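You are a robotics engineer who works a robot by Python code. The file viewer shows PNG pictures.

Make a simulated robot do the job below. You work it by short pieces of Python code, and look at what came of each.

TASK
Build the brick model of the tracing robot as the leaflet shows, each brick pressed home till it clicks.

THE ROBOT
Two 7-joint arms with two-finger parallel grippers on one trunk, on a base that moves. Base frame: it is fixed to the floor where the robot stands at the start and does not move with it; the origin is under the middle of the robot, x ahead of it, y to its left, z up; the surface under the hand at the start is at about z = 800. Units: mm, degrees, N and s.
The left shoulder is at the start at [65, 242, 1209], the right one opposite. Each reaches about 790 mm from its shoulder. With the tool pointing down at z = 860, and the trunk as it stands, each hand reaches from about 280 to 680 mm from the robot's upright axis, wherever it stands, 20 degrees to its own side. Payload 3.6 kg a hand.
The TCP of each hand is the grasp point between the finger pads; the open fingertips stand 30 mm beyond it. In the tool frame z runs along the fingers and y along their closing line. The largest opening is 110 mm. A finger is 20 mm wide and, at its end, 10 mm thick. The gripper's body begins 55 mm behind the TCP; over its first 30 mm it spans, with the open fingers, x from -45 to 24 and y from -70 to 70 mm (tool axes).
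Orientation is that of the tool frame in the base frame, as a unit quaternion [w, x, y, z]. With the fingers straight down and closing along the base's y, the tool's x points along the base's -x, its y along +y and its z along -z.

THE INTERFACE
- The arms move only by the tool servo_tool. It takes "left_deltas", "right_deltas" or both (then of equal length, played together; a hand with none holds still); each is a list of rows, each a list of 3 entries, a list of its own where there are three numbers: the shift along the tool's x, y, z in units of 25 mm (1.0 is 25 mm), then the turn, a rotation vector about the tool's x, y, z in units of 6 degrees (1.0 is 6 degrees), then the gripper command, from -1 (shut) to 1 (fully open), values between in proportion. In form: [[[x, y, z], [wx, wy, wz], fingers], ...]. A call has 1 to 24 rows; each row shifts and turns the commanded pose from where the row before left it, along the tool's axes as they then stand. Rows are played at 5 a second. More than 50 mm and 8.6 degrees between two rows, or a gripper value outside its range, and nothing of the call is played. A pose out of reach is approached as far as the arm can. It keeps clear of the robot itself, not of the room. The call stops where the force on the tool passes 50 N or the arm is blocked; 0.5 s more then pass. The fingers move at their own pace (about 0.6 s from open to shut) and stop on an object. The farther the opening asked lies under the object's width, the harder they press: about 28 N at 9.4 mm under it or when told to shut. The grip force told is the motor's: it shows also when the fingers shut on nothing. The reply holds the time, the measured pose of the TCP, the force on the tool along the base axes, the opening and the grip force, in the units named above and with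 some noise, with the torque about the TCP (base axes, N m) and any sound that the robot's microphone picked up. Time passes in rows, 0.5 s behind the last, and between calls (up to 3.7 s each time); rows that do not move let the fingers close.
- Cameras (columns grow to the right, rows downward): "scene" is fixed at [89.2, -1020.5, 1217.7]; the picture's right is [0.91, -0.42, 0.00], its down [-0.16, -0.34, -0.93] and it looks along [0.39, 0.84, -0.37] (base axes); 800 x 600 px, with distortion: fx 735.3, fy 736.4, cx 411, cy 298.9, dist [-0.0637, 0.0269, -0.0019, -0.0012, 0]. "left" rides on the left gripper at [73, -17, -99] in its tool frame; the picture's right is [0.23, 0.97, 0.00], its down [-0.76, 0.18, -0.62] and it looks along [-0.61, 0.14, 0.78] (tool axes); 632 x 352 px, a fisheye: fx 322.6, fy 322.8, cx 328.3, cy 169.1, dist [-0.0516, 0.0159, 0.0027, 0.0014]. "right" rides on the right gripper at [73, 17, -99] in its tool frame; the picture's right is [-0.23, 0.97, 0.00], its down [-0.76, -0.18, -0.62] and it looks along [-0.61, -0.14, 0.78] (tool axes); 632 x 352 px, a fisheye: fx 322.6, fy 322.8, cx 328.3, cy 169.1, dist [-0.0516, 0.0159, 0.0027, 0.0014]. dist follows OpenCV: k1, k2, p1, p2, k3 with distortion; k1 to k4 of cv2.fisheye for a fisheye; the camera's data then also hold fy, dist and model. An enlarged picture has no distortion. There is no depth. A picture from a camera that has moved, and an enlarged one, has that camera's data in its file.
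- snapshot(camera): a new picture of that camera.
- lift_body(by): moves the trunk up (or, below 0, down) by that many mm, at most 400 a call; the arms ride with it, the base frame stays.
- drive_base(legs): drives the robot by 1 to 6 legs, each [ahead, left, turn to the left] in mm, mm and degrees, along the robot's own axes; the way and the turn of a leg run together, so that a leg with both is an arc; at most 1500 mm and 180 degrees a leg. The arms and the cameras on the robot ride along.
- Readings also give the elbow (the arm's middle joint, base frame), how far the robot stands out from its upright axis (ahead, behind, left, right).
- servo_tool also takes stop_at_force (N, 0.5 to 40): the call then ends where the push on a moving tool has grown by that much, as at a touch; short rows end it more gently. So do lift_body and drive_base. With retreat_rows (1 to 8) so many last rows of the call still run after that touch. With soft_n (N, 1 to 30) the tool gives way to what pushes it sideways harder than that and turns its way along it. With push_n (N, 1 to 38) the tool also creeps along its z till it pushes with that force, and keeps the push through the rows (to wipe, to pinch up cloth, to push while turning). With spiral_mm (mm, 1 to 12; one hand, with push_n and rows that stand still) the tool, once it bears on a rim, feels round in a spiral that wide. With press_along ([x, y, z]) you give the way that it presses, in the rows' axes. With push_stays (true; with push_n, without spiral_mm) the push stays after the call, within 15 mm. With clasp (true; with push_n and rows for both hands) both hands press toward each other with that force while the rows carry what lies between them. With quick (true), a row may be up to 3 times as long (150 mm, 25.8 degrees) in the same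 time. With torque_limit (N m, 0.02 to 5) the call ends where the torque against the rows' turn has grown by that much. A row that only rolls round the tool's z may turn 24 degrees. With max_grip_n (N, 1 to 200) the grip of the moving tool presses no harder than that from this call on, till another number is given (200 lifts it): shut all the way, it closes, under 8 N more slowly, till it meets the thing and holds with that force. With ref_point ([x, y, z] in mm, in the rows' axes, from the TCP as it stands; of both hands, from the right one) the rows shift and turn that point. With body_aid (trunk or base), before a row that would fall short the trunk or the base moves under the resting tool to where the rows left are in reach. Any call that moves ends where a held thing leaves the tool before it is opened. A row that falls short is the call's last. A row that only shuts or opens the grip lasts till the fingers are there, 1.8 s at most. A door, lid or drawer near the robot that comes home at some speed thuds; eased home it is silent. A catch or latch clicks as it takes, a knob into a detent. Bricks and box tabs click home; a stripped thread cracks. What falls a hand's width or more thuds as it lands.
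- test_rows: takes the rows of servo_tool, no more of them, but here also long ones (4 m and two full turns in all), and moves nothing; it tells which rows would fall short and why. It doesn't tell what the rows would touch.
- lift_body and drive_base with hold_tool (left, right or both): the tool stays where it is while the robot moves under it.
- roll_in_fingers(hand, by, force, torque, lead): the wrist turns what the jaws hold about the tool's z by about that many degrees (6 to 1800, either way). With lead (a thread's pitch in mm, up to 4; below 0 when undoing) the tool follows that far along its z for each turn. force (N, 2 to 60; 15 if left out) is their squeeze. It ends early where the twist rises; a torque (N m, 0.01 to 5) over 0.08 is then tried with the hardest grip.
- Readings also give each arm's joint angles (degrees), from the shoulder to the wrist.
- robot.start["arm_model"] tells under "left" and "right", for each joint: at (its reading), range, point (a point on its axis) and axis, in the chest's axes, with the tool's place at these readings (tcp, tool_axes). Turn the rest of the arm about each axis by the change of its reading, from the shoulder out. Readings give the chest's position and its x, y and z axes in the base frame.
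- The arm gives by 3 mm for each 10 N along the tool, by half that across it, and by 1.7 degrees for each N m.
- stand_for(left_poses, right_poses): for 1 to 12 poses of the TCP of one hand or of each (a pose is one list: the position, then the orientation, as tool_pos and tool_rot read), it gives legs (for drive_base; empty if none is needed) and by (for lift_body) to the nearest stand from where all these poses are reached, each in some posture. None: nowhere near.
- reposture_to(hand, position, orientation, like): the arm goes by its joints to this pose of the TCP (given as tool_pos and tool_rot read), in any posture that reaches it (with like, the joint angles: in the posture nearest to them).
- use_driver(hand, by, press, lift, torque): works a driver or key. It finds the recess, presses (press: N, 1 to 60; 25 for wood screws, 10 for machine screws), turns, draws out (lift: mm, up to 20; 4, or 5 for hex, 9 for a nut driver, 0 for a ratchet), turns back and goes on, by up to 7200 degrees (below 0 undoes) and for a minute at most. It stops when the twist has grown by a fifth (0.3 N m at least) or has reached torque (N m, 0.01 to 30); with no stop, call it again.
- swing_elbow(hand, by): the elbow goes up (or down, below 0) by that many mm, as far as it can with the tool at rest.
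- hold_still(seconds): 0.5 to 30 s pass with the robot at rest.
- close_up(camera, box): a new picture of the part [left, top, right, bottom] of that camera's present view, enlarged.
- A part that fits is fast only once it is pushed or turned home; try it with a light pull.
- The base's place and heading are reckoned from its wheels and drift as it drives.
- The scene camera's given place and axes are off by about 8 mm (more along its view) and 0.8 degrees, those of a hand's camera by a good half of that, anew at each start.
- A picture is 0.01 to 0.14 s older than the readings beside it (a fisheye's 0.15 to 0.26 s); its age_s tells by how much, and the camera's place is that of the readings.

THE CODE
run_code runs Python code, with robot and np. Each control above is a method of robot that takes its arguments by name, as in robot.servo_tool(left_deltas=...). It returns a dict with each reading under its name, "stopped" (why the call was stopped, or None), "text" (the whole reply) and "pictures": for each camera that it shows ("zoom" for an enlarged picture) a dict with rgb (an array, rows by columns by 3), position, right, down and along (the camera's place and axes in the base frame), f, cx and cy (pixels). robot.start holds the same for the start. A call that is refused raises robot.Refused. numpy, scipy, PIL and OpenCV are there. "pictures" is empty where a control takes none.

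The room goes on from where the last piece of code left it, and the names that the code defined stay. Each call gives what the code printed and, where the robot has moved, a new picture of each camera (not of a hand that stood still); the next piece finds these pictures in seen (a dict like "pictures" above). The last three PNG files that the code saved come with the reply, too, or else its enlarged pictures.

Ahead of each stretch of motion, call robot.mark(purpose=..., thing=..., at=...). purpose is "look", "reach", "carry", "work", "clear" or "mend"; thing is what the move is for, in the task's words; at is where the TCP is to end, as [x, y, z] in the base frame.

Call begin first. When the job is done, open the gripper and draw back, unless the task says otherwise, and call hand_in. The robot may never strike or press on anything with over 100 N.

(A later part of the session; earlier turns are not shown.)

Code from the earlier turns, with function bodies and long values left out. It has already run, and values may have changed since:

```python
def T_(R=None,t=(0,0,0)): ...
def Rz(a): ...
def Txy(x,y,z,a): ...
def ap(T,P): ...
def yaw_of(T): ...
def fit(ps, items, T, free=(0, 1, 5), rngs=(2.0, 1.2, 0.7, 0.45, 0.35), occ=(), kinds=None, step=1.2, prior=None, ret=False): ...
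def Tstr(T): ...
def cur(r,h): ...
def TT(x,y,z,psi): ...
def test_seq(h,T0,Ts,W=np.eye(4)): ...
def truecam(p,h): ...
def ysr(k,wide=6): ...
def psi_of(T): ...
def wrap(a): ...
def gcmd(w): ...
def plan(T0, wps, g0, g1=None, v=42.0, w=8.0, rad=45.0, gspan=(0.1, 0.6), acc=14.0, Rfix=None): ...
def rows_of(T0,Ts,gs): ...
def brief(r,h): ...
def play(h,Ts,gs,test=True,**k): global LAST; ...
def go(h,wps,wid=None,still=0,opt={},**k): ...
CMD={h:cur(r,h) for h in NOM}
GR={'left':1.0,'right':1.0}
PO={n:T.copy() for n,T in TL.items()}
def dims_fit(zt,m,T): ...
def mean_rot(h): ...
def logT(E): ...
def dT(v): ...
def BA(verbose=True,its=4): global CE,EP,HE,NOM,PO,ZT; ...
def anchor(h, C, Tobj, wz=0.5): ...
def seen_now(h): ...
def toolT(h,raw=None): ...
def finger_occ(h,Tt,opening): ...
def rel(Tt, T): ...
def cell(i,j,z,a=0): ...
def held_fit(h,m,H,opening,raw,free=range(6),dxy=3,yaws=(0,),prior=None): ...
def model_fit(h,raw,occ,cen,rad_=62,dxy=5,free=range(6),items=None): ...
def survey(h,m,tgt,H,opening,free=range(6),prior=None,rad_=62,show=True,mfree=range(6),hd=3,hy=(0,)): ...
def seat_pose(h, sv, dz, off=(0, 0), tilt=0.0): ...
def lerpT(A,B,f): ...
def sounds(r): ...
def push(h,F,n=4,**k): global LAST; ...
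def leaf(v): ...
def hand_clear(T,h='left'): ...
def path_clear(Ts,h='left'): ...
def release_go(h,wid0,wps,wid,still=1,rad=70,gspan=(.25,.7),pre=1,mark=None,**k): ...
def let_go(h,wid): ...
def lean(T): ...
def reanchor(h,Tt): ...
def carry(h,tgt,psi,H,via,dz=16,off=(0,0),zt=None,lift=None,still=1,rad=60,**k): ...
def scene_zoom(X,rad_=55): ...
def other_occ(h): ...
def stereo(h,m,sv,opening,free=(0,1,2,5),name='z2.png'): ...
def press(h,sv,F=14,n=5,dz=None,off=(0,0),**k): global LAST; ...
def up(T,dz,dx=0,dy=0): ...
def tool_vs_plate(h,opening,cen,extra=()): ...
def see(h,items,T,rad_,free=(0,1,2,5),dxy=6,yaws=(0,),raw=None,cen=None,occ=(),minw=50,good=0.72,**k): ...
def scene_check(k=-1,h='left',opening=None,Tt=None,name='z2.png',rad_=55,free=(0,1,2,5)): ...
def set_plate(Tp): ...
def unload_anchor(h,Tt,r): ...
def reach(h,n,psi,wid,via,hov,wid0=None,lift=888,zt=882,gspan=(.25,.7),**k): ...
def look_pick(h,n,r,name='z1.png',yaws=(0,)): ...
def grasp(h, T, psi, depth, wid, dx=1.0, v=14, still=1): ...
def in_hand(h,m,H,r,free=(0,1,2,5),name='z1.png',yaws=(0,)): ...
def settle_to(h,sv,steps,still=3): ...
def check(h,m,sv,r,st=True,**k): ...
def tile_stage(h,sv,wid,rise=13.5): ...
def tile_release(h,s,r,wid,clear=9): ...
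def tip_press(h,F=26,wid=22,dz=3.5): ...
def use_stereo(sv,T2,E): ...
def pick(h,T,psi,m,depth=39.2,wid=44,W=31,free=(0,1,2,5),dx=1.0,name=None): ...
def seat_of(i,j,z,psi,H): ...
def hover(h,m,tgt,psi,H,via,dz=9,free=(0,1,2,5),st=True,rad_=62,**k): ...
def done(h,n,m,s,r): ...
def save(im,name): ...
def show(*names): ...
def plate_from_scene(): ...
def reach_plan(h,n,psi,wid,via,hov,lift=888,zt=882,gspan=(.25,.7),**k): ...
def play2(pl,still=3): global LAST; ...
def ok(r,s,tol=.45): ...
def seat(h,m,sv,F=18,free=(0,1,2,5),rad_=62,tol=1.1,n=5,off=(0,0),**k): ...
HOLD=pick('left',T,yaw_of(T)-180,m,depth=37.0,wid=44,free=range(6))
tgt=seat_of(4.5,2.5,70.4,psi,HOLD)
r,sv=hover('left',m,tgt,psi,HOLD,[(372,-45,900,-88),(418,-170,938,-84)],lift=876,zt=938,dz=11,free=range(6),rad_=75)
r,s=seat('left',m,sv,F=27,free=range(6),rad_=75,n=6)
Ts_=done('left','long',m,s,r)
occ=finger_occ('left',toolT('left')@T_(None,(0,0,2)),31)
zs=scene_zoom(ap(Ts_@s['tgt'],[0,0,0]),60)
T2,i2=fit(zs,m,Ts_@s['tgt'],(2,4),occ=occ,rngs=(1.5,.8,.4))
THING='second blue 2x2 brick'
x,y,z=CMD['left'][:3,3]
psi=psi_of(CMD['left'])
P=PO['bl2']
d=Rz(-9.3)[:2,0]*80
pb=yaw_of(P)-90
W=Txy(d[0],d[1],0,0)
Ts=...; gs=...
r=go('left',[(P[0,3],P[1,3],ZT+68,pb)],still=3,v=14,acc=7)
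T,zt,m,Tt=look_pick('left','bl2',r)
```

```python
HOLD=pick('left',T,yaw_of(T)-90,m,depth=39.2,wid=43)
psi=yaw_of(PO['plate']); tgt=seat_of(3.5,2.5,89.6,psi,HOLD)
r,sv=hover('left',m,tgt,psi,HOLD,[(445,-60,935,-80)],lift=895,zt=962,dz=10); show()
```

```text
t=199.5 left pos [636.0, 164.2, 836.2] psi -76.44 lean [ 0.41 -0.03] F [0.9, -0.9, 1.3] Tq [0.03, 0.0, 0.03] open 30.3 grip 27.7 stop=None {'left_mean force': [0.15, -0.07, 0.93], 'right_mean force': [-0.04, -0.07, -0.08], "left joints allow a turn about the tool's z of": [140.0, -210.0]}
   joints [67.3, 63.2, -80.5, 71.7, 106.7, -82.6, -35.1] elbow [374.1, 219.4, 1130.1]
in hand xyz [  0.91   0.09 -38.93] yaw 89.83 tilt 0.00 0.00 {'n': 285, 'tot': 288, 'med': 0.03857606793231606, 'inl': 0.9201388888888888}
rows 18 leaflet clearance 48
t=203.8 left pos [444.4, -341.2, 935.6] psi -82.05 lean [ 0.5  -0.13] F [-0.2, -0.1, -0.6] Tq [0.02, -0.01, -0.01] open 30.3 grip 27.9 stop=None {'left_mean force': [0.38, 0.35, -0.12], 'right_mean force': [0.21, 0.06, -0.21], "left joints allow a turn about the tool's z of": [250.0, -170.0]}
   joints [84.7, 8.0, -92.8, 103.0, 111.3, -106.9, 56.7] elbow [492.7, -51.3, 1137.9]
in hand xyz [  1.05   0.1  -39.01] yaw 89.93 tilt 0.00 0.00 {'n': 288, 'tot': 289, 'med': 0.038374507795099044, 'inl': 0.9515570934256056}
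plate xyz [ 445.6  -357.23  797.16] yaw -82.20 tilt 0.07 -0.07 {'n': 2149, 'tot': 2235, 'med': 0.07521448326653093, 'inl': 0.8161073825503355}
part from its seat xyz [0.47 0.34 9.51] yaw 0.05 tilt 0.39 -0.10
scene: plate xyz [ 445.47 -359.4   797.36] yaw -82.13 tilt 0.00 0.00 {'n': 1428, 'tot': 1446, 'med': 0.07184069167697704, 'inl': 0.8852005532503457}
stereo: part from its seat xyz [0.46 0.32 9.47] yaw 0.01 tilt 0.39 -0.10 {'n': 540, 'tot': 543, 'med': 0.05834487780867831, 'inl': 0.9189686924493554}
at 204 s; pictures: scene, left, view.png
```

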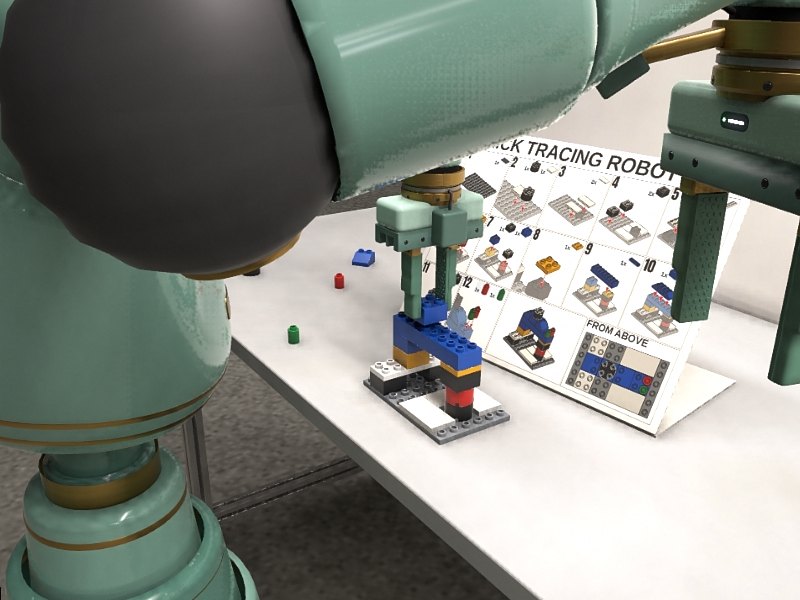

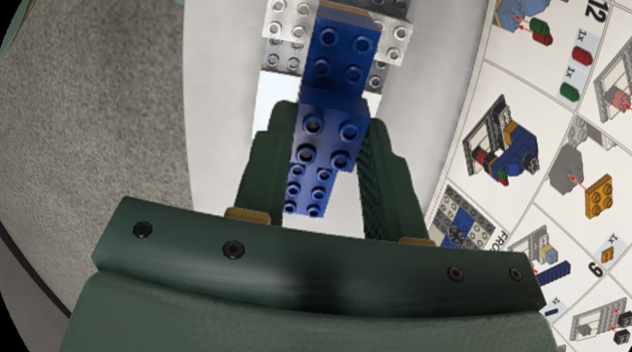

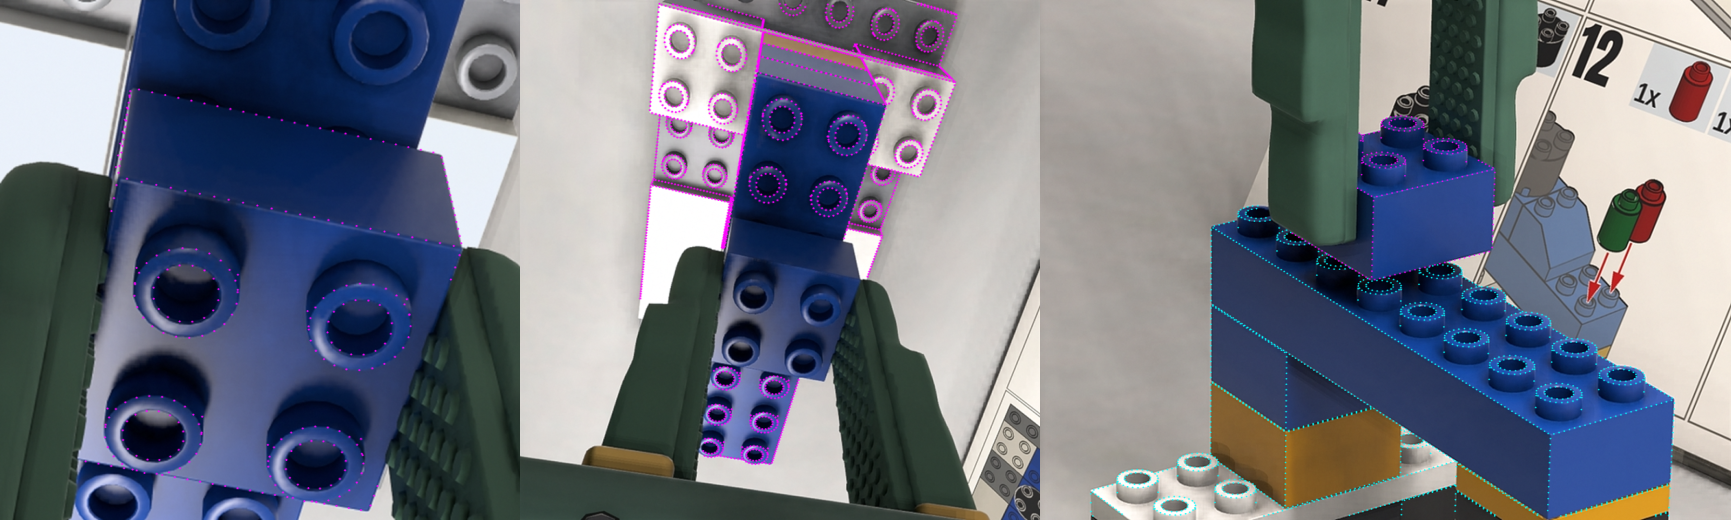

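```python
r,s=seat('left',m,sv,F=18); ok(r,s)
Ts_=done('left','bl2',m,s,r)
r=let_go('left',42); THING='blue slope brick'
CMD['left']=CMD['left']@dT([0,0,0,.3,0,0])
r=reach('left','sl1',yaw_of(PO['sl1'])+180,52,[(430,-50,945,-10)],68,lift=985,zt=895)
T,zt,m,Tt=look_pick('left','sl1',r); plate_from_scene(); show()
```

```text
t=204.9 left pos [444.3, -340.7, 932.3] psi -82.05 lean [ 0.5  -0.13] F [0.3, 0.2, -0.2] Tq [-0.01, -0.02, -0.02] open 30.3 grip 27.9 stop=None {'left_mean force': [-0.23, -0.27, 0.05], 'right_mean force': [-0.01, 0.1, 0.21], "left joints allow a turn about the tool's z of": [250.0, -120.0]}
   joints [84.2, 7.9, -93.0, 102.7, 110.7, -106.7, 56.4] elbow [492.1, -53.6, 1137.1]
in hand xyz [  1.08   0.1  -39.05] yaw 89.93 tilt 0.00 0.00 {'n': 289, 'tot': 289, 'med': 0.041886575395411, 'inl': 0.9446366782006921}
plate xyz [ 445.5  -357.26  797.84] yaw -82.22 tilt 0.07 -0.08 {'n': 2170, 'tot': 2240, 'med': 0.0676215999582682, 'inl': 0.8303571428571429}
part from its seat xyz [0.96 0.09 5.55] yaw 0.03 tilt 0.43 -0.08
t=206.2 left pos [442.8, -340.2, 925.6] psi -82.13 lean [ 0.5  -0.13] F [-0.3, 3.9, 18.6] Tq [0.12, 0.05, 0.02] open 30.3 grip 28.1 stop=None {'left_mean force': [-0.75, 2.29, 14.01], 'right_mean force': [-0.18, -0.36, -0.21], "left joints allow a turn about the tool's z of": [250.0, -120.0], 'heard': 'click'}
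   joints [83.4, 7.8, -93.3, 102.1, 109.6, -106.2, 55.8] elbow [488.7, -56.6, 1134.6] ['heard: click']
in hand xyz [  1.1    0.14 -39.09] yaw 89.85 tilt 0.00 0.00 {'n': 287, 'tot': 289, 'med': 0.051686460172800965, 'inl': 0.9204152249134948}
plate xyz [ 445.89 -358.96  797.06] yaw -82.05 tilt -0.05 -0.27 {'n': 2188, 'tot': 2291, 'med': 0.07846019773417111, 'inl': 0.7957223919685726}
part from its seat xyz [-0.04 -0.1   0.  ] yaw -0.14 tilt 0.23 -0.17
scene: plate xyz [ 446.08 -358.8   797.1 ] yaw -82.07 tilt 0.00 0.00 0.84 | height over the seat 0.04 {'n': 225, 'tot': 228, 'med': 0.06105086837777271, 'inl': 0.9035087719298246}
t=207.2 left pos [444.6, -341.0, 927.1] psi -82.05 lean [ 0.5  -0.13] F [-0.5, 0.5, -0.2] Tq [0.01, 0.03, -0.01] open 42.6 grip 0.1 stop=None {'left_mean force': [0.51, -0.32, 0.69], 'right_mean force': [0.03, 0.17, 0.31], "left joints allow a turn about the tool's z of": [250.0, -170.0]}
   joints [83.6, 7.7, -93.4, 102.2, 109.7, -106.2, 55.9] elbow [488.7, -56.6, 1134.6]
rows 21 leaflet clearance 81
t=212.1 left pos [561.9, 142.0, 865.1] psi 44.30 lean [0.47 0.07] F [0.0, 0.7, 0.5] Tq [-0.04, -0.01, 0.01] open 51.5 grip 0.0 stop=None {'left_mean force': [0.25, 0.12, -0.51], 'right_mean force': [-0.06, -0.13, -0.48], "left joints allow a turn about the tool's z of": [270.0, -70.0]}
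   joints [81.7, 77.1, -100.1, 98.7, 104.0, -77.1, 98.8] elbow [325.3, 259.7, 1178.6]
sl1 xyz [561.38 142.12 797.09] yaw -135.38 tilt 0.00 0.00 {'n': 278, 'tot': 279, 'med': 0.05616835381609564, 'inl': 0.8781362007168458} 
 from hand xyz [  0.26   1.94 -67.55] yaw -179.74 tilt 0.12 -0.30 tool [562.4   140.913 864.654] cmd [560.521 140.504 864.983]
scene: plate xyz [ 447.21 -360.26  797.48] yaw -82.10 tilt 0.00 0.00 0.88
at 212 s; pictures: scene, left, view.png
```

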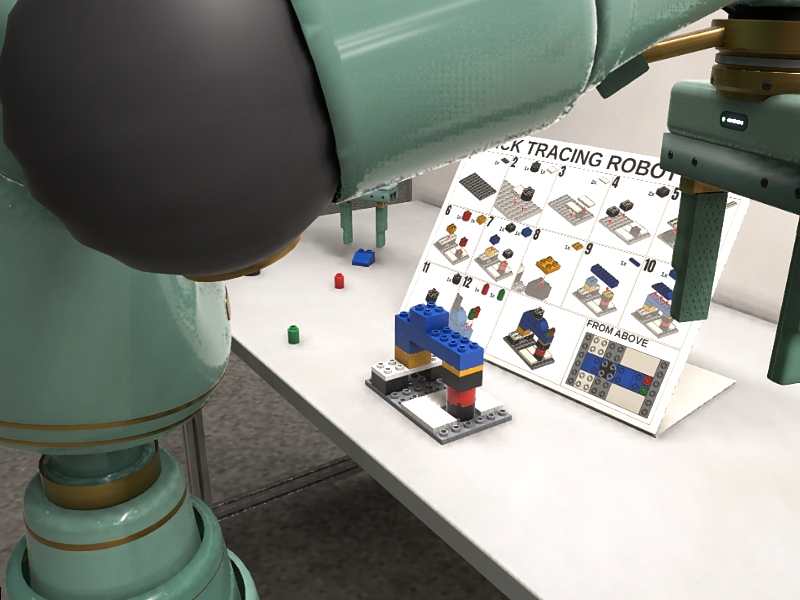

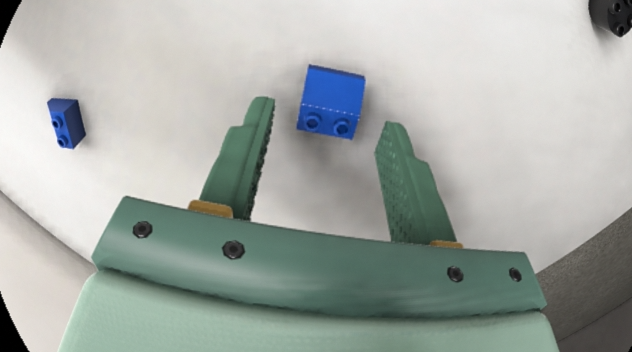

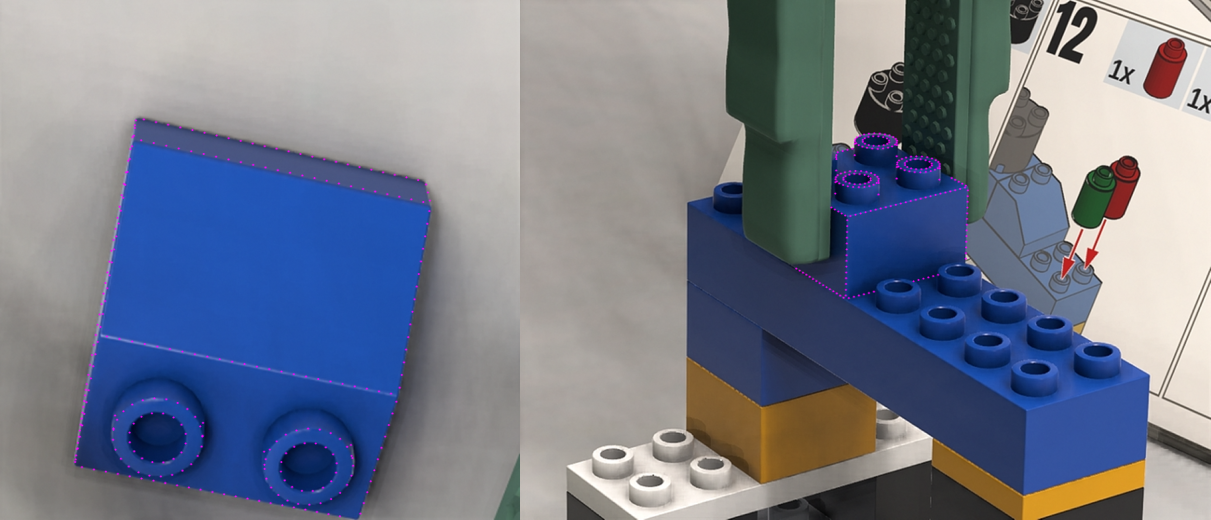

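```python
HOLD=pick('left',T,yaw_of(T)+180,m,depth=37.2,wid=44,dx=0.0)
psi=yaw_of(PO['plate']); tgt=seat_of(1.5,2.5,89.6,psi,HOLD); print('seat yaw',yaw_of(tgt)); assert abs(abs(yaw_of(tgt))-180)<1
r,sv=hover('left',m,tgt,psi,HOLD,[(425,-60,935,-30)],lift=895,zt=958,dz=10,off=(-7,0)); show()
```

```text
t=214.0 left pos [559.5, 141.0, 835.5] psi 44.30 lean [0.17 0.19] F [-0.7, -0.1, 1.4] Tq [-0.01, 0.01, 0.0] open 30.3 grip 27.8 stop=None {'left_mean force': [-0.15, -0.14, 0.09], 'right_mean force': [0.08, -0.02, 0.16], "left joints allow a turn about the tool's z of": [270.0, -70.0]}
   joints [78.0, 74.8, -100.8, 95.5, 101.5, -71.9, 96.7] elbow [334.6, 255.2, 1167.0]
in hand xyz [  0.32   0.2  -37.57] yaw 179.69 tilt 0.00 0.00 {'n': 204, 'tot': 204, 'med': 0.06719429371578983, 'inl': 0.8578431372549019}
seat yaw 180.0
rows 20 leaflet clearance 69
t=218.7 left pos [438.1, -300.5, 936.6] psi -82.30 lean [-0.16 -0.01] F [0.8, -0.2, 0.3] Tq [0.01, 0.02, -0.01] open 30.3 grip 28.3 stop=None {'left_mean force': [-0.17, -0.16, 0.28], 'right_mean force': [-0.13, 0.15, 0.32], "left joints allow a turn about the tool's z of": [250.0, -120.0]}
   joints [87.2, 14.5, -95.8, 111.6, 110.4, -103.8, 57.4] elbow [495.1, -19.0, 1153.6]
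in hand xyz [  0.36   0.18 -37.61] yaw 179.74 tilt 0.00 0.00 {'n': 203, 'tot': 204, 'med': 0.076893951552909, 'inl': 0.9411764705882353}
plate xyz [ 447.9  -358.97  796.59] yaw -81.99 tilt 0.24 -0.10 {'n': 1886, 'tot': 1946, 'med': 0.06594746246629106, 'inl': 0.8581706063720452}
part from its seat xyz [ 9.59  1.03 11.86] yaw -0.54 tilt 0.23 -0.18
scene: plate xyz [ 447.26 -360.34  797.39] yaw -82.17 tilt 0.00 0.00 {'n': 1099, 'tot': 1111, 'med': 0.06339995251014081, 'inl': 0.8973897389738974}
stereo: part from its seat xyz [ 9.75  1.08 12.12] yaw -0.66 tilt 0.23 -0.18 {'n': 374, 'tot': 381, 'med': 0.08016424871323014, 'inl': 0.8346456692913385}
at 219 s; pictures: scene, left, view.png
```

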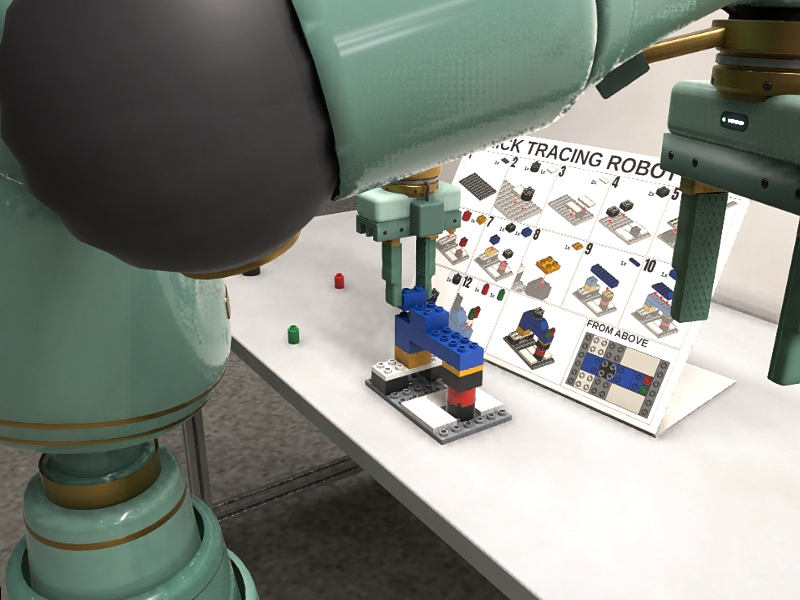

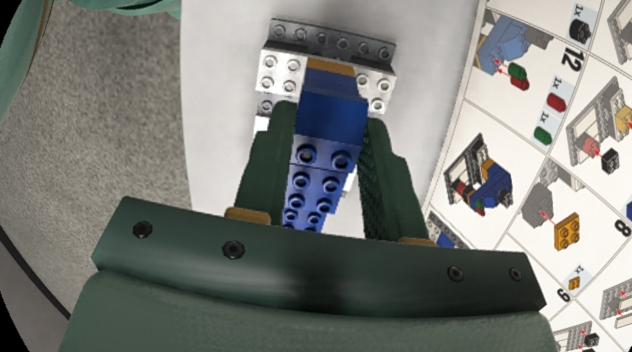

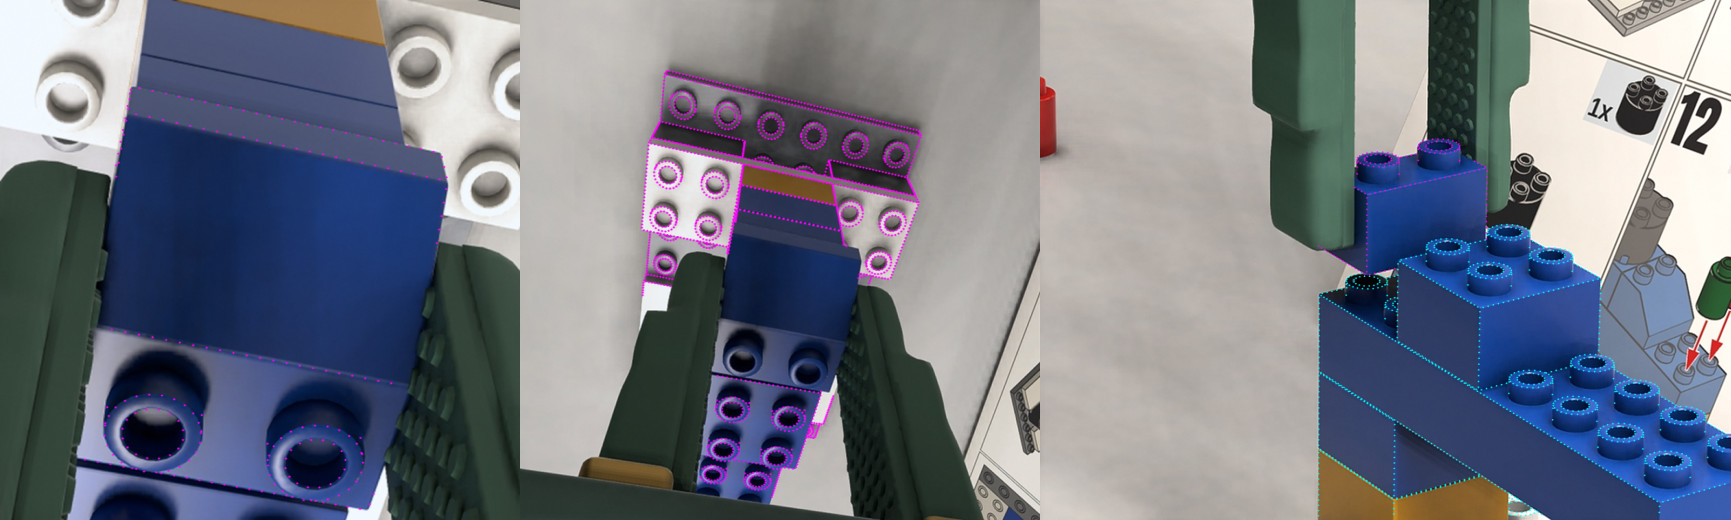

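```python
r,s=seat('left',m,sv,F=18); ok(r,s)
Ts_=done('left','sl1',m,s,r)
r=let_go('left',42); THING='second blue slope brick'
r=reach('left','sl2',yaw_of(PO['sl2']),52,[(425,-50,945,-68),(570,65,895,-52)],68,lift=985,zt=885)
T,zt,m,Tt=look_pick('left','sl2',r); plate_from_scene(); show()
```

```text
t=219.8 left pos [440.7, -310.3, 930.5] psi -81.81 lean [0. 0.] F [-0.2, 0.4, -0.6] Tq [-0.04, 0.05, 0.0] open 30.3 grip 28.0 stop=None {'left_mean force': [0.02, -0.09, 0.23], 'right_mean force': [-0.29, 0.03, 0.32], "left joints allow a turn about the tool's z of": [250.0, -120.0]}
   joints [86.4, 12.8, -96.0, 109.1, 109.6, -103.4, 57.0] elbow [492.2, -27.1, 1150.9]
in hand xyz [  0.32   0.16 -37.61] yaw 179.89 tilt 0.00 0.00 {'n': 201, 'tot': 204, 'med': 0.07352753870862316, 'inl': 0.8529411764705882}
plate xyz [ 447.58 -359.35  797.52] yaw -82.05 tilt 0.23 -0.18 {'n': 1968, 'tot': 2033, 'med': 0.06922459731613169, 'inl': 0.8455484505656665}
part from its seat xyz [-0.05 -0.2   5.61] yaw 0.17 tilt 0.18 -0.14
t=221.0 left pos [441.1, -309.7, 923.9] psi -81.81 lean [0. 0.] F [-0.5, 2.9, 18.4] Tq [0.11, 0.1, -0.02] open 30.3 grip 28.5 stop=None {'left_mean force': [-0.98, 1.91, 14.36], 'right_mean force': [-0.11, 0.12, 0.3], "left joints allow a turn about the tool's z of": [240.0, -120.0], 'heard': 'click'}
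   joints [85.6, 12.7, -96.3, 108.5, 108.7, -103.0, 56.6] elbow [494.6, -27.0, 1143.5] ['heard: click']
in hand xyz [  0.39   0.21 -37.65] yaw 179.89 tilt 0.00 0.00 {'n': 202, 'tot': 204, 'med': 0.0627949425311635, 'inl': 0.9215686274509803}
plate xyz [ 446.91 -358.32  797.9 ] yaw -81.86 tilt 0.14 -0.11 {'n': 1934, 'tot': 2008, 'med': 0.06753469705436393, 'inl': 0.8645418326693227}
part from its seat xyz [-0.02 -0.12 -0.19] yaw 0.03 tilt 0.18 -0.15
scene: plate xyz [ 447.35 -359.62  797.13] yaw -81.95 tilt 0.00 0.00 0.89 | height over the seat -0.01 {'n': 130, 'tot': 139, 'med': 0.08280464070204763, 'inl': 0.8345323741007195}
t=222.0 left pos [442.4, -312.0, 924.3] psi -81.81 lean [0.08 0.09] F [0.4, 0.2, -0.5] Tq [-0.03, -0.01, -0.02] open 41.5 grip 0.2 stop=None {'left_mean force': [-0.02, -0.32, 0.66], 'right_mean force': [-0.02, -0.18, 0.19], "left joints allow a turn about the tool's z of": [250.0, -120.0]}
   joints [85.8, 12.7, -96.4, 108.5, 108.7, -103.0, 56.5] elbow [492.6, -26.7, 1144.3]
rows 19 leaflet clearance 53
t=226.5 left pos [731.6, 32.6, 865.5] psi -43.18 lean [-0.08 -0.21] F [0.0, -0.5, 0.2] Tq [0.03, 0.01, 0.05] open 51.3 grip 0.0 stop=None {'left_mean force': [-0.19, -0.21, -0.32], 'right_mean force': [-0.26, 0.38, -0.46], "left joints allow a turn about the tool's z of": [180.0, -170.0]}
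   joints [79.4, 38.3, -86.8, 50.5, 110.4, -89.0, 4.8] elbow [462.5, 109.4, 1132.3]
sl2 xyz [732.04  34.42 797.39] yaw -42.77 tilt 0.00 0.00 {'n': 291, 'tot': 291, 'med': 0.06463845706529055, 'inl': 0.8797250859106529} 
 from hand xyz [ -1.41   0.93 -67.38] yaw 0.48 tilt 0.27 -0.06 tool [732.155  32.942 864.767] cmd [731.153  32.994 864.983]
scene: plate xyz [ 447.66 -360.46  797.48] yaw -82.01 tilt 0.00 0.00 0.88
at 227 s; pictures: scene, left, view.png
```

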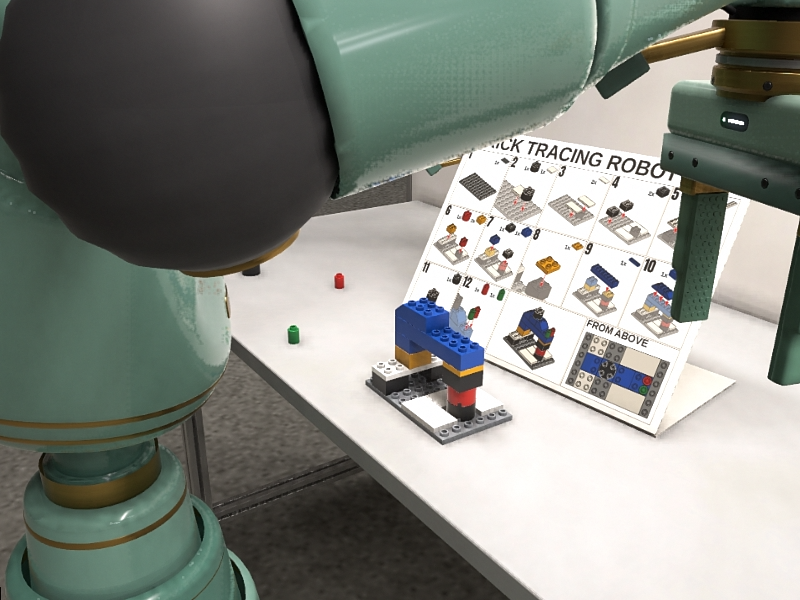

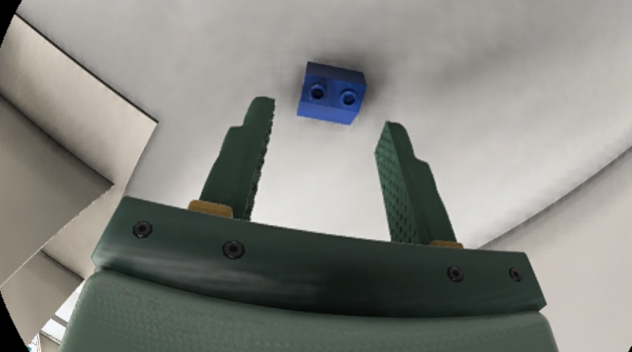

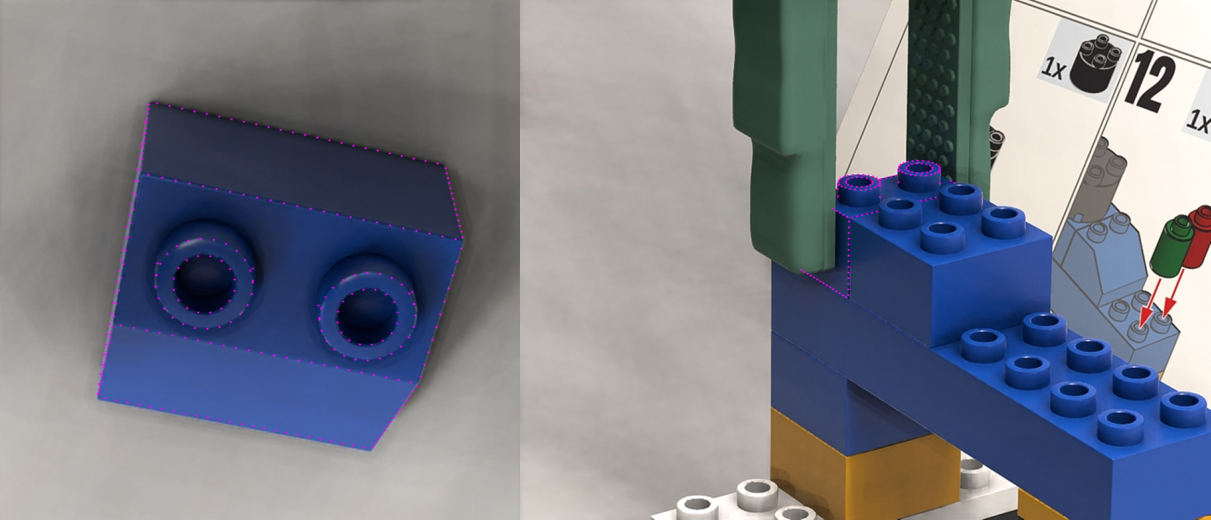

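```python
t=test_seq('left',CMD['left'],[TT(T[0,3],T[1,3],833,yaw_of(T))]); print(t); assert 'every' in t
HOLD=pick('left',T,yaw_of(T),m,depth=37.2,wid=44,dx=2.0)
psi=yaw_of(PO['plate']); tgt=seat_of(5.5,2.5,89.6,psi,HOLD); print('seat yaw',yaw_of(tgt)); assert abs(yaw_of(tgt))<1
r,sv=hover('left',m,tgt,psi,HOLD,[(570,65,900,-52),(425,-55,960,-68)],lift=885,zt=987,dz=10,off=(7,0)); show()
```

```text
every row is in reach
t=228.9 left pos [731.3, 35.5, 836.5] psi -42.71 lean [ 0.13 -0.3 ] F [0.4, -0.4, -0.4] Tq [0.0, -0.04, 0.04] open 30.3 grip 28.5 stop=None {'left_mean force': [0.45, -0.14, 0.17], 'right_mean force': [-0.02, 0.27, 0.1], "left joints allow a turn about the tool's z of": [170.0, -170.0]}
   joints [76.4, 35.7, -86.0, 44.9, 108.8, -85.7, 0.9] elbow [460.1, 97.0, 1117.8]
in hand xyz [  0.84   0.02 -37.21] yaw 0.36 tilt 0.00 0.00 {'n': 223, 'tot': 225, 'med': 0.08890477953632692, 'inl': 0.8177777777777778}
seat yaw 0.0
rows 21 leaflet clearance 50
t=233.7 left pos [453.1, -382.5, 934.8] psi -81.73 lean [-0.15 -0.17] F [-0.3, -0.9, -0.3] Tq [-0.03, -0.03, 0.02] open 30.3 grip 28.0 stop=None {'left_mean force': [0.3, -0.1, -0.36], 'right_mean force': [-0.08, -0.07, 0.1], "left joints allow a turn about the tool's z of": [240.0, -160.0]}
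   joints [86.8, 0.5, -94.6, 92.6, 111.5, -103.3, 52.8] elbow [483.8, -97.0, 1150.5]
in hand xyz [  0.97  -0.01 -37.32] yaw 0.31 tilt 0.00 0.00 {'n': 216, 'tot': 225, 'med': 0.07239759625341566, 'inl': 0.8088888888888889}
plate xyz [ 447.1  -359.09  797.28] yaw -81.96 tilt 0.14 -0.13 {'n': 1410, 'tot': 1456, 'med': 0.0723457695250677, 'inl': 0.8221153846153846}
part from its seat xyz [ 9.03  2.56 10.57] yaw 0.61 tilt -0.35 0.24
scene: plate xyz [ 448.02 -359.97  797.25] yaw -81.95 tilt 0.00 0.00 {'n': 1695, 'tot': 1743, 'med': 0.08399398848442388, 'inl': 0.846815834767642}
stereo: part from its seat xyz [9.52 2.82 9.63] yaw 0.52 tilt -0.35 0.24 {'n': 330, 'tot': 385, 'med': 0.08013716690349769, 'inl': 0.7246753246753247}
at 234 s; pictures: scene, left, view.png
```

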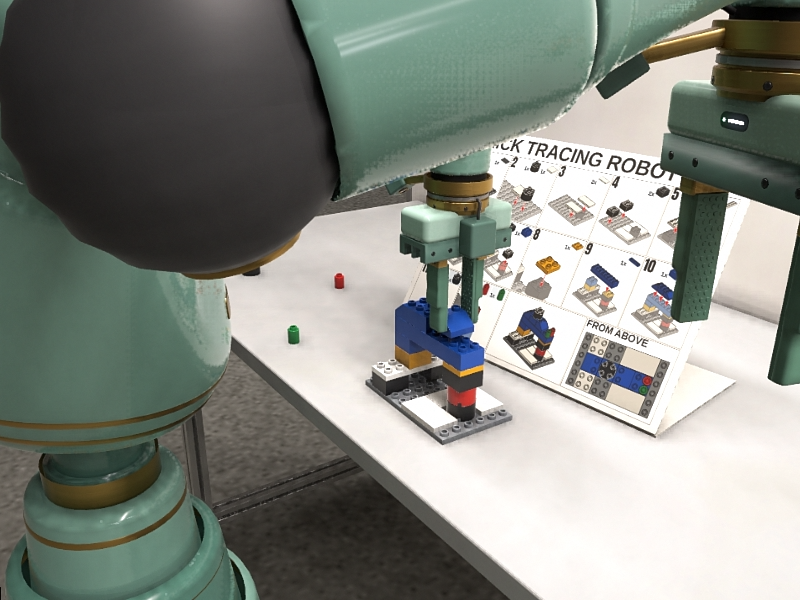

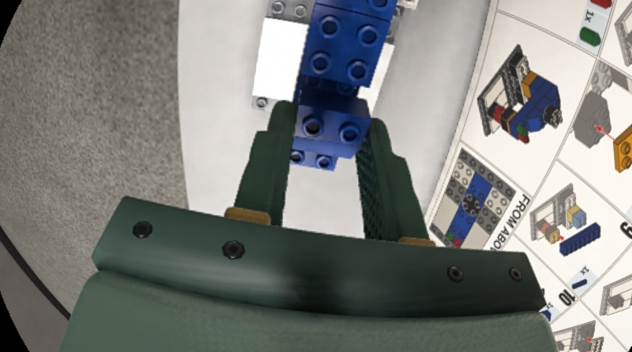

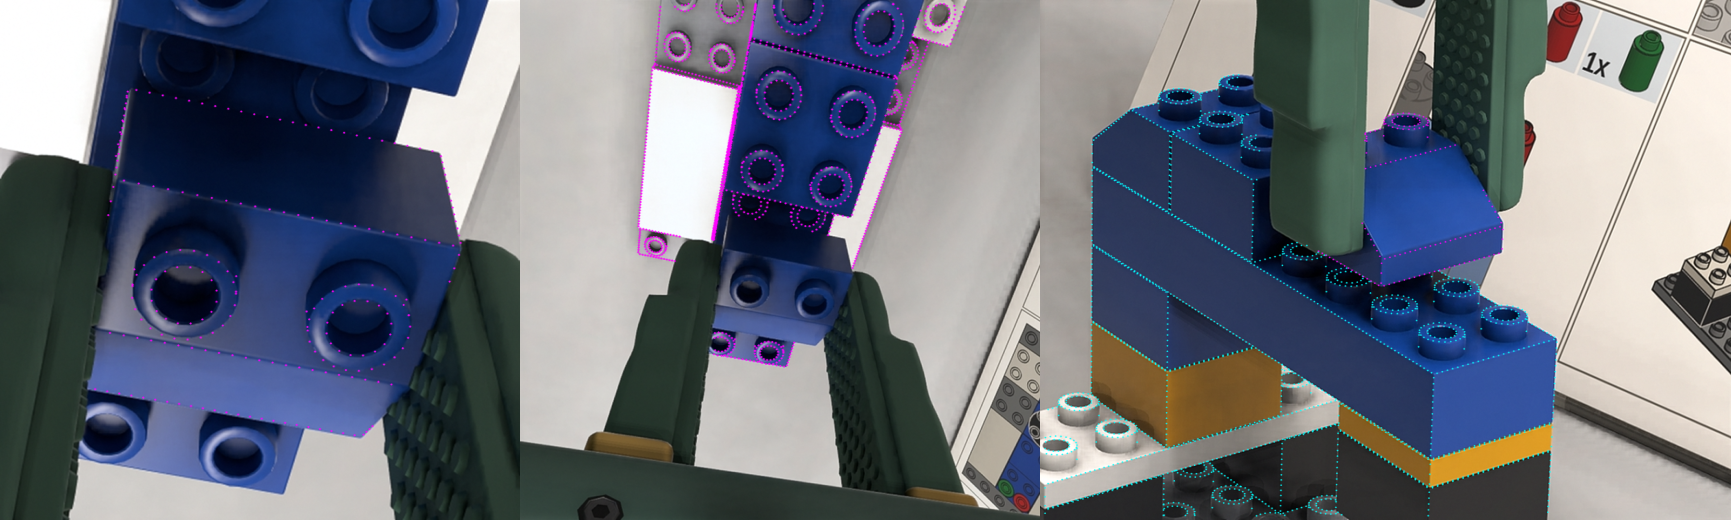

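```python
use_stereo(sv,sv['T2'],sv['E2'])
r=settle_to('left',sv,[(8,(4.5,1.3)),(6.4,(1.4,.5)),(5.8,(.6,.3))])
s=check('left',m,sv,r,free=(0,1,2,5)); Em=(s['E'][:3,3]+s['E2'][:3,3])/2; use_stereo(s,s['T2'],s['E2'])
assert np.abs(Em[:2]).max()<1.15
r=press('left',s,18,5,off=tuple(s['E'][:2,3]*.45)); s=check('left',m,s,r,free=(0,1,2,5)); set_plate(s['Tp']); show()
```

```text
t=235.0 left pos [449.9, -372.0, 929.6] psi -82.14 lean [-0.14 -0.33] F [0.1, 0.2, -0.7] Tq [-0.02, -0.02, 0.0] open 30.3 grip 27.9 stop=None {'left_mean force': [-0.03, 0.14, -0.04], 'right_mean force': [-0.21, 0.34, -0.31], "left joints allow a turn about the tool's z of": [240.0, -160.0]}
   joints [86.5, 2.0, -95.2, 95.1, 110.8, -103.0, 53.3] elbow [487.1, -87.0, 1148.7]
in hand xyz [  1.4    0.21 -38.09] yaw 0.02 tilt 0.00 0.00 {'n': 198, 'tot': 225, 'med': 0.08496694477835393, 'inl': 0.6977777777777778}
plate xyz [ 447.07 -357.96  796.92] yaw -81.99 tilt 0.12 -0.18 {'n': 1524, 'tot': 1616, 'med': 0.06213542137970211, 'inl': 0.780940594059406}
part from its seat xyz [ 0.19 -0.01  5.56] yaw -0.18 tilt -0.30 0.18
scene: plate xyz [ 447.78 -360.38  797.4 ] yaw -81.98 tilt 0.00 0.00 {'n': 1695, 'tot': 1728, 'med': 0.0861954076802574, 'inl': 0.8408564814814815}
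stereo: part from its seat xyz [ 0.14 -0.11  5.59] yaw -0.25 tilt -0.30 0.19 {'n': 320, 'tot': 350, 'med': 0.0924795188780907, 'inl': 0.7142857142857143}
t=236.3 left pos [450.5, -373.5, 924.2] psi -82.14 lean [-0.21 -0.42] F [1.1, 1.8, 19.0] Tq [0.12, 0.05, 0.0] open 30.3 grip 27.9 stop=None {'left_mean force': [0.73, 1.8, 14.13], 'right_mean force': [-0.07, -0.11, -0.05], "left joints allow a turn about the tool's z of": [240.0, -160.0], 'heard': 'click'}
   joints [85.7, 1.8, -95.4, 94.5, 109.7, -102.5, 52.8] elbow [483.9, -85.1, 1143.5] ['heard: click']
in hand xyz [  1.6    0.28 -38.48] yaw 0.14 tilt 0.00 0.00 {'n': 199, 'tot': 225, 'med': 0.07830757262413139, 'inl': 0.6933333333333334}
plate xyz [ 447.8  -358.86  798.34] yaw -81.90 tilt 0.09 -0.14 {'n': 1477, 'tot': 1560, 'med': 0.06363372097786123, 'inl': 0.7935897435897435}
part from its seat xyz [ 0.5   0.19 -0.43] yaw -0.07 tilt -0.40 0.29
scene: plate xyz [ 448.13 -360.62  797.26] yaw -81.93 tilt 0.00 0.00 {'n': 1780, 'tot': 1814, 'med': 0.08853263510944108, 'inl': 0.8517089305402425}
stereo: part from its seat xyz [0.2  0.1  0.08] yaw -0.05 tilt -0.40 0.29 {'n': 311, 'tot': 333, 'med': 0.09396443425458531, 'inl': 0.7357357357357357}
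at 236 s; pictures: scene, left, view.png
```

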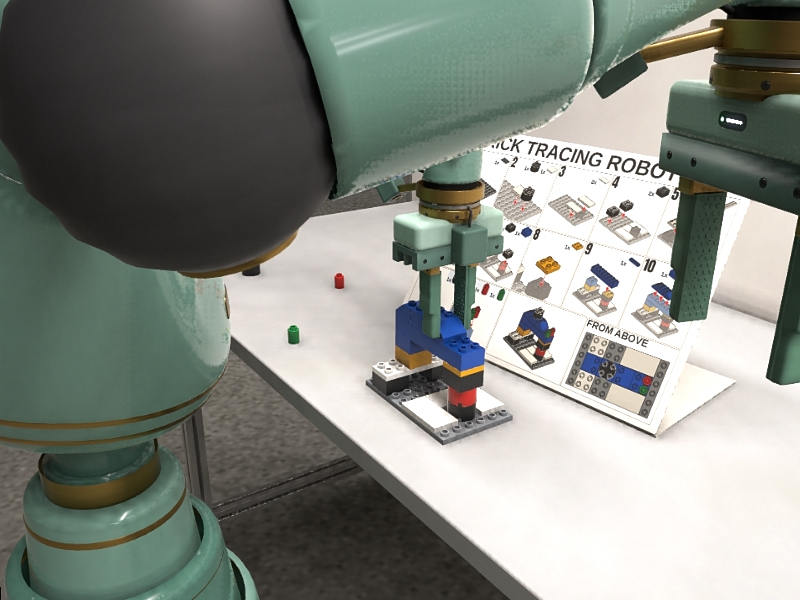

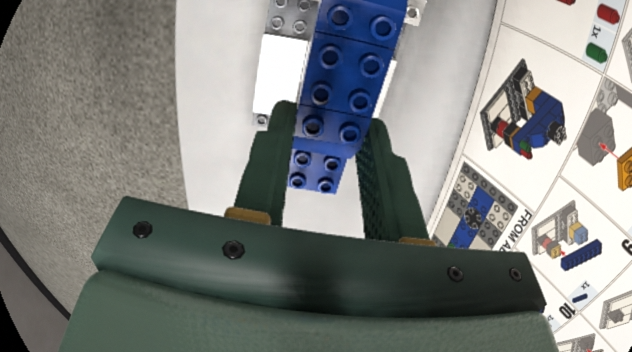

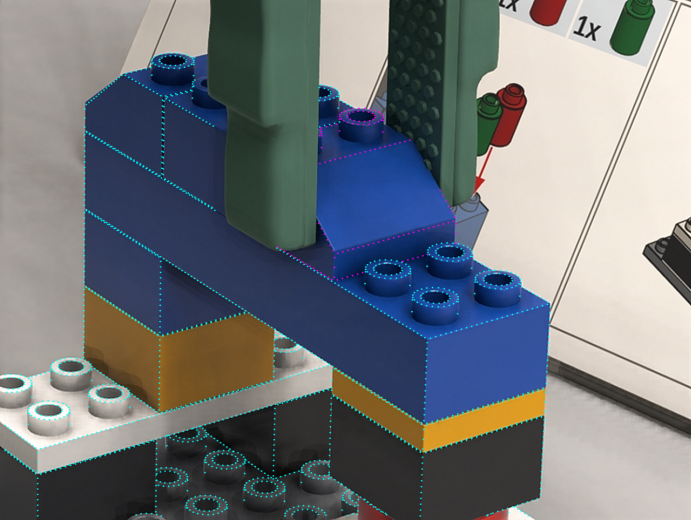

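```python
Ts_=done('left','sl2',m,s,r)
r=let_go('left',42); THING='second black round brick'
r=reach('left','kround2',yaw_of(PO['kround2'])-90,54,[(445,-220,975,-83),(450,-30,915,-85),(410,130,885,-87)],68,lift=985,zt=880)
T,zt,m,Tt=look_pick('left','kround2',r,yaws=(-3,0,3)); plate_from_scene(); show()
```

```text
scene: plate xyz [ 448.13 -360.63  797.25] yaw -81.94 tilt 0.00 0.00 0.85 | height over the seat 0.13 {'n': 131, 'tot': 148, 'med': 0.12740225904581484, 'inl': 0.6081081081081081}
t=237.3 left pos [450.4, -374.9, 925.1] psi -82.13 lean [-0.05 -0.41] F [-0.9, 0.2, 0.5] Tq [-0.01, 0.01, -0.02] open 42.5 grip 0.1 stop=None {'left_mean force': [0.44, 0.09, 0.21], 'right_mean force': [-0.06, -0.09, -0.04], "left joints allow a turn about the tool's z of": [240.0, -160.0]}
   joints [85.8, 1.8, -95.5, 94.3, 109.8, -102.4, 52.6] elbow [485.3, -84.9, 1146.9]
rows 18 leaflet clearance 45
t=241.6 left pos [361.1, 169.2, 865.2] psi -87.24 lean [-0.24  0.08] F [-0.9, -0.4, 0.1] Tq [0.0, -0.01, 0.0] open 54.1 grip 0.0 stop=None {'left_mean force': [0.17, 0.29, -0.32], 'right_mean force': [0.1, -0.14, -0.12], "left joints allow a turn about the tool's z of": [140.0, -200.0]}
   joints [68.6, 107.6, -105.7, 131.5, 81.2, -61.8, -30.0] elbow [173.0, 290.1, 1240.3]
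kround2 xyz [365.16 167.73 798.03] yaw 2.91 tilt 0.00 0.00 {'n': 303, 'tot': 305, 'med': 0.050661233203886324, 'inl': 0.8622950819672132} 
 from hand xyz [  0.5    3.32 -67.1 ] yaw 90.20 tilt 0.27 -0.06 tool [361.515 167.988 865.111] cmd [363.695 168.032 864.983]
scene: plate xyz [ 448.46 -361.37  797.48] yaw -81.99 tilt 0.00 0.00 0.86
at 242 s; pictures: scene, left, view.png
```

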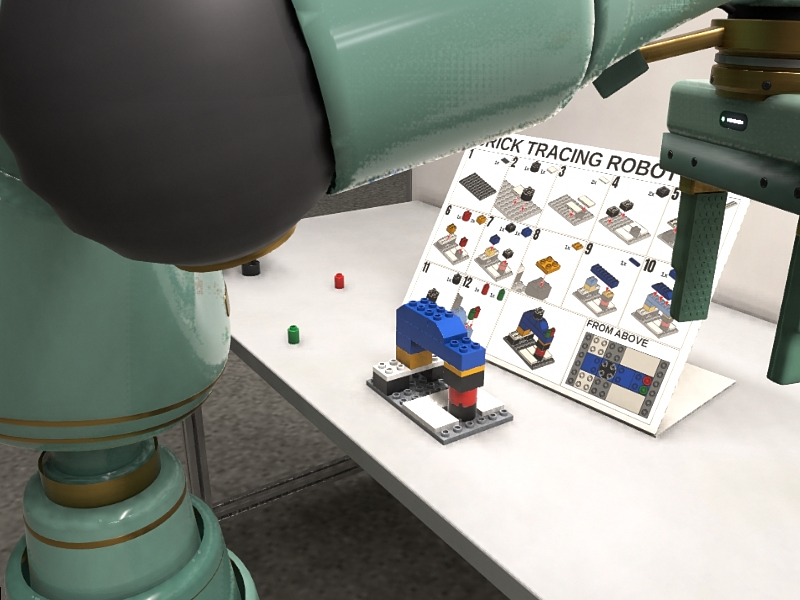

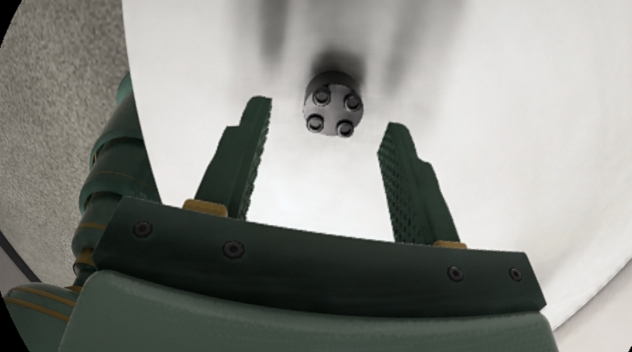

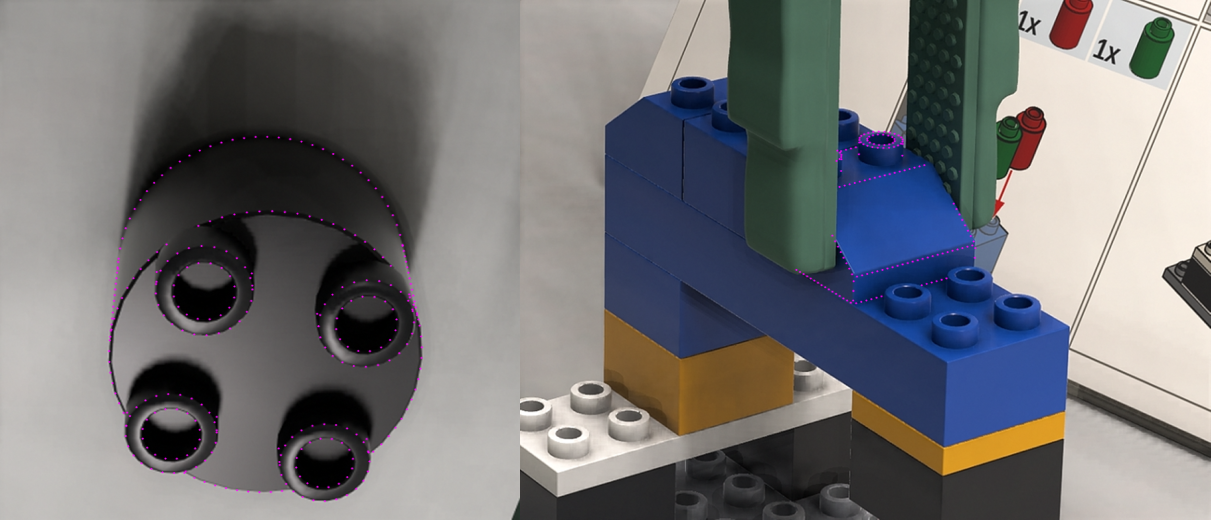

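```python
HOLD=pick('left',T,yaw_of(T)-90,m,depth=38.5,W=30.4,wid=46,free=range(6))
psi=yaw_of(PO['plate']); tgt=seat_of(3.5,2.5,108.8,psi,HOLD)
r,sv=hover('left',m,tgt,psi,HOLD,[(412,125,888,-87),(450,-30,920,-85),(442,-220,978,-83)],lift=880,zt=982,dz=10,free=range(6)); show()
```

```text
t=244.0 left pos [366.8, 168.9, 835.2] psi -86.92 lean [-0.16 -0.  ] F [0.5, 0.4, 1.5] Tq [0.02, -0.02, -0.03] open 30.6 grip 28.4 stop=None {'left_mean force': [-0.08, -0.01, 0.19], 'right_mean force': [0.09, -0.14, -0.21], "left joints allow a turn about the tool's z of": [140.0, -200.0]}
   joints [67.0, 102.4, -108.5, 127.1, 76.7, -57.2, -28.0] elbow [196.8, 293.8, 1227.7]
in hand xyz [  0.2    0.15 -38.07] yaw 89.81 tilt 0.18 0.12 {'n': 261, 'tot': 265, 'med': 0.04656685581380419, 'inl': 0.8867924528301887}
rows 17 leaflet clearance 46
t=248.1 left pos [449.1, -342.7, 955.5] psi -81.97 lean [0. 0.] F [-1.3, 0.7, -0.2] Tq [0.0, 0.02, -0.04] open 30.6 grip 27.5 stop=None {'left_mean force': [-0.36, -0.27, -0.25], 'right_mean force': [-0.08, 0.06, -0.24], "left joints allow a turn about the tool's z of": [250.0, -170.0]}
   joints [90.2, 7.5, -94.5, 102.7, 114.7, -104.1, 55.5] elbow [494.3, -56.5, 1165.9]
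in hand xyz [  0.55   0.18 -38.37] yaw 89.77 tilt 0.19 -0.20 {'n': 258, 'tot': 265, 'med': 0.04618307382228709, 'inl': 0.8754716981132076}
plate xyz [ 448.13 -359.87  797.82] yaw -82.00 tilt -0.05 -0.21 {'n': 1792, 'tot': 1874, 'med': 0.07416058617283122, 'inl': 0.8233724653148345}
part from its seat xyz [ 3.78 -0.31 10.44] yaw -0.34 tilt 0.14 -0.42
scene: plate xyz [ 448.26 -362.07  797.75] yaw -82.06 tilt 0.00 0.00 {'n': 1102, 'tot': 1143, 'med': 0.07470427149870854, 'inl': 0.8355205599300087}
stereo: part from its seat xyz [ 3.77 -0.22 10.59] yaw -0.47 tilt 0.14 -0.42 {'n': 486, 'tot': 495, 'med': 0.06868855115403788, 'inl': 0.8242424242424242}
at 248 s; pictures: scene, left, view.png
```

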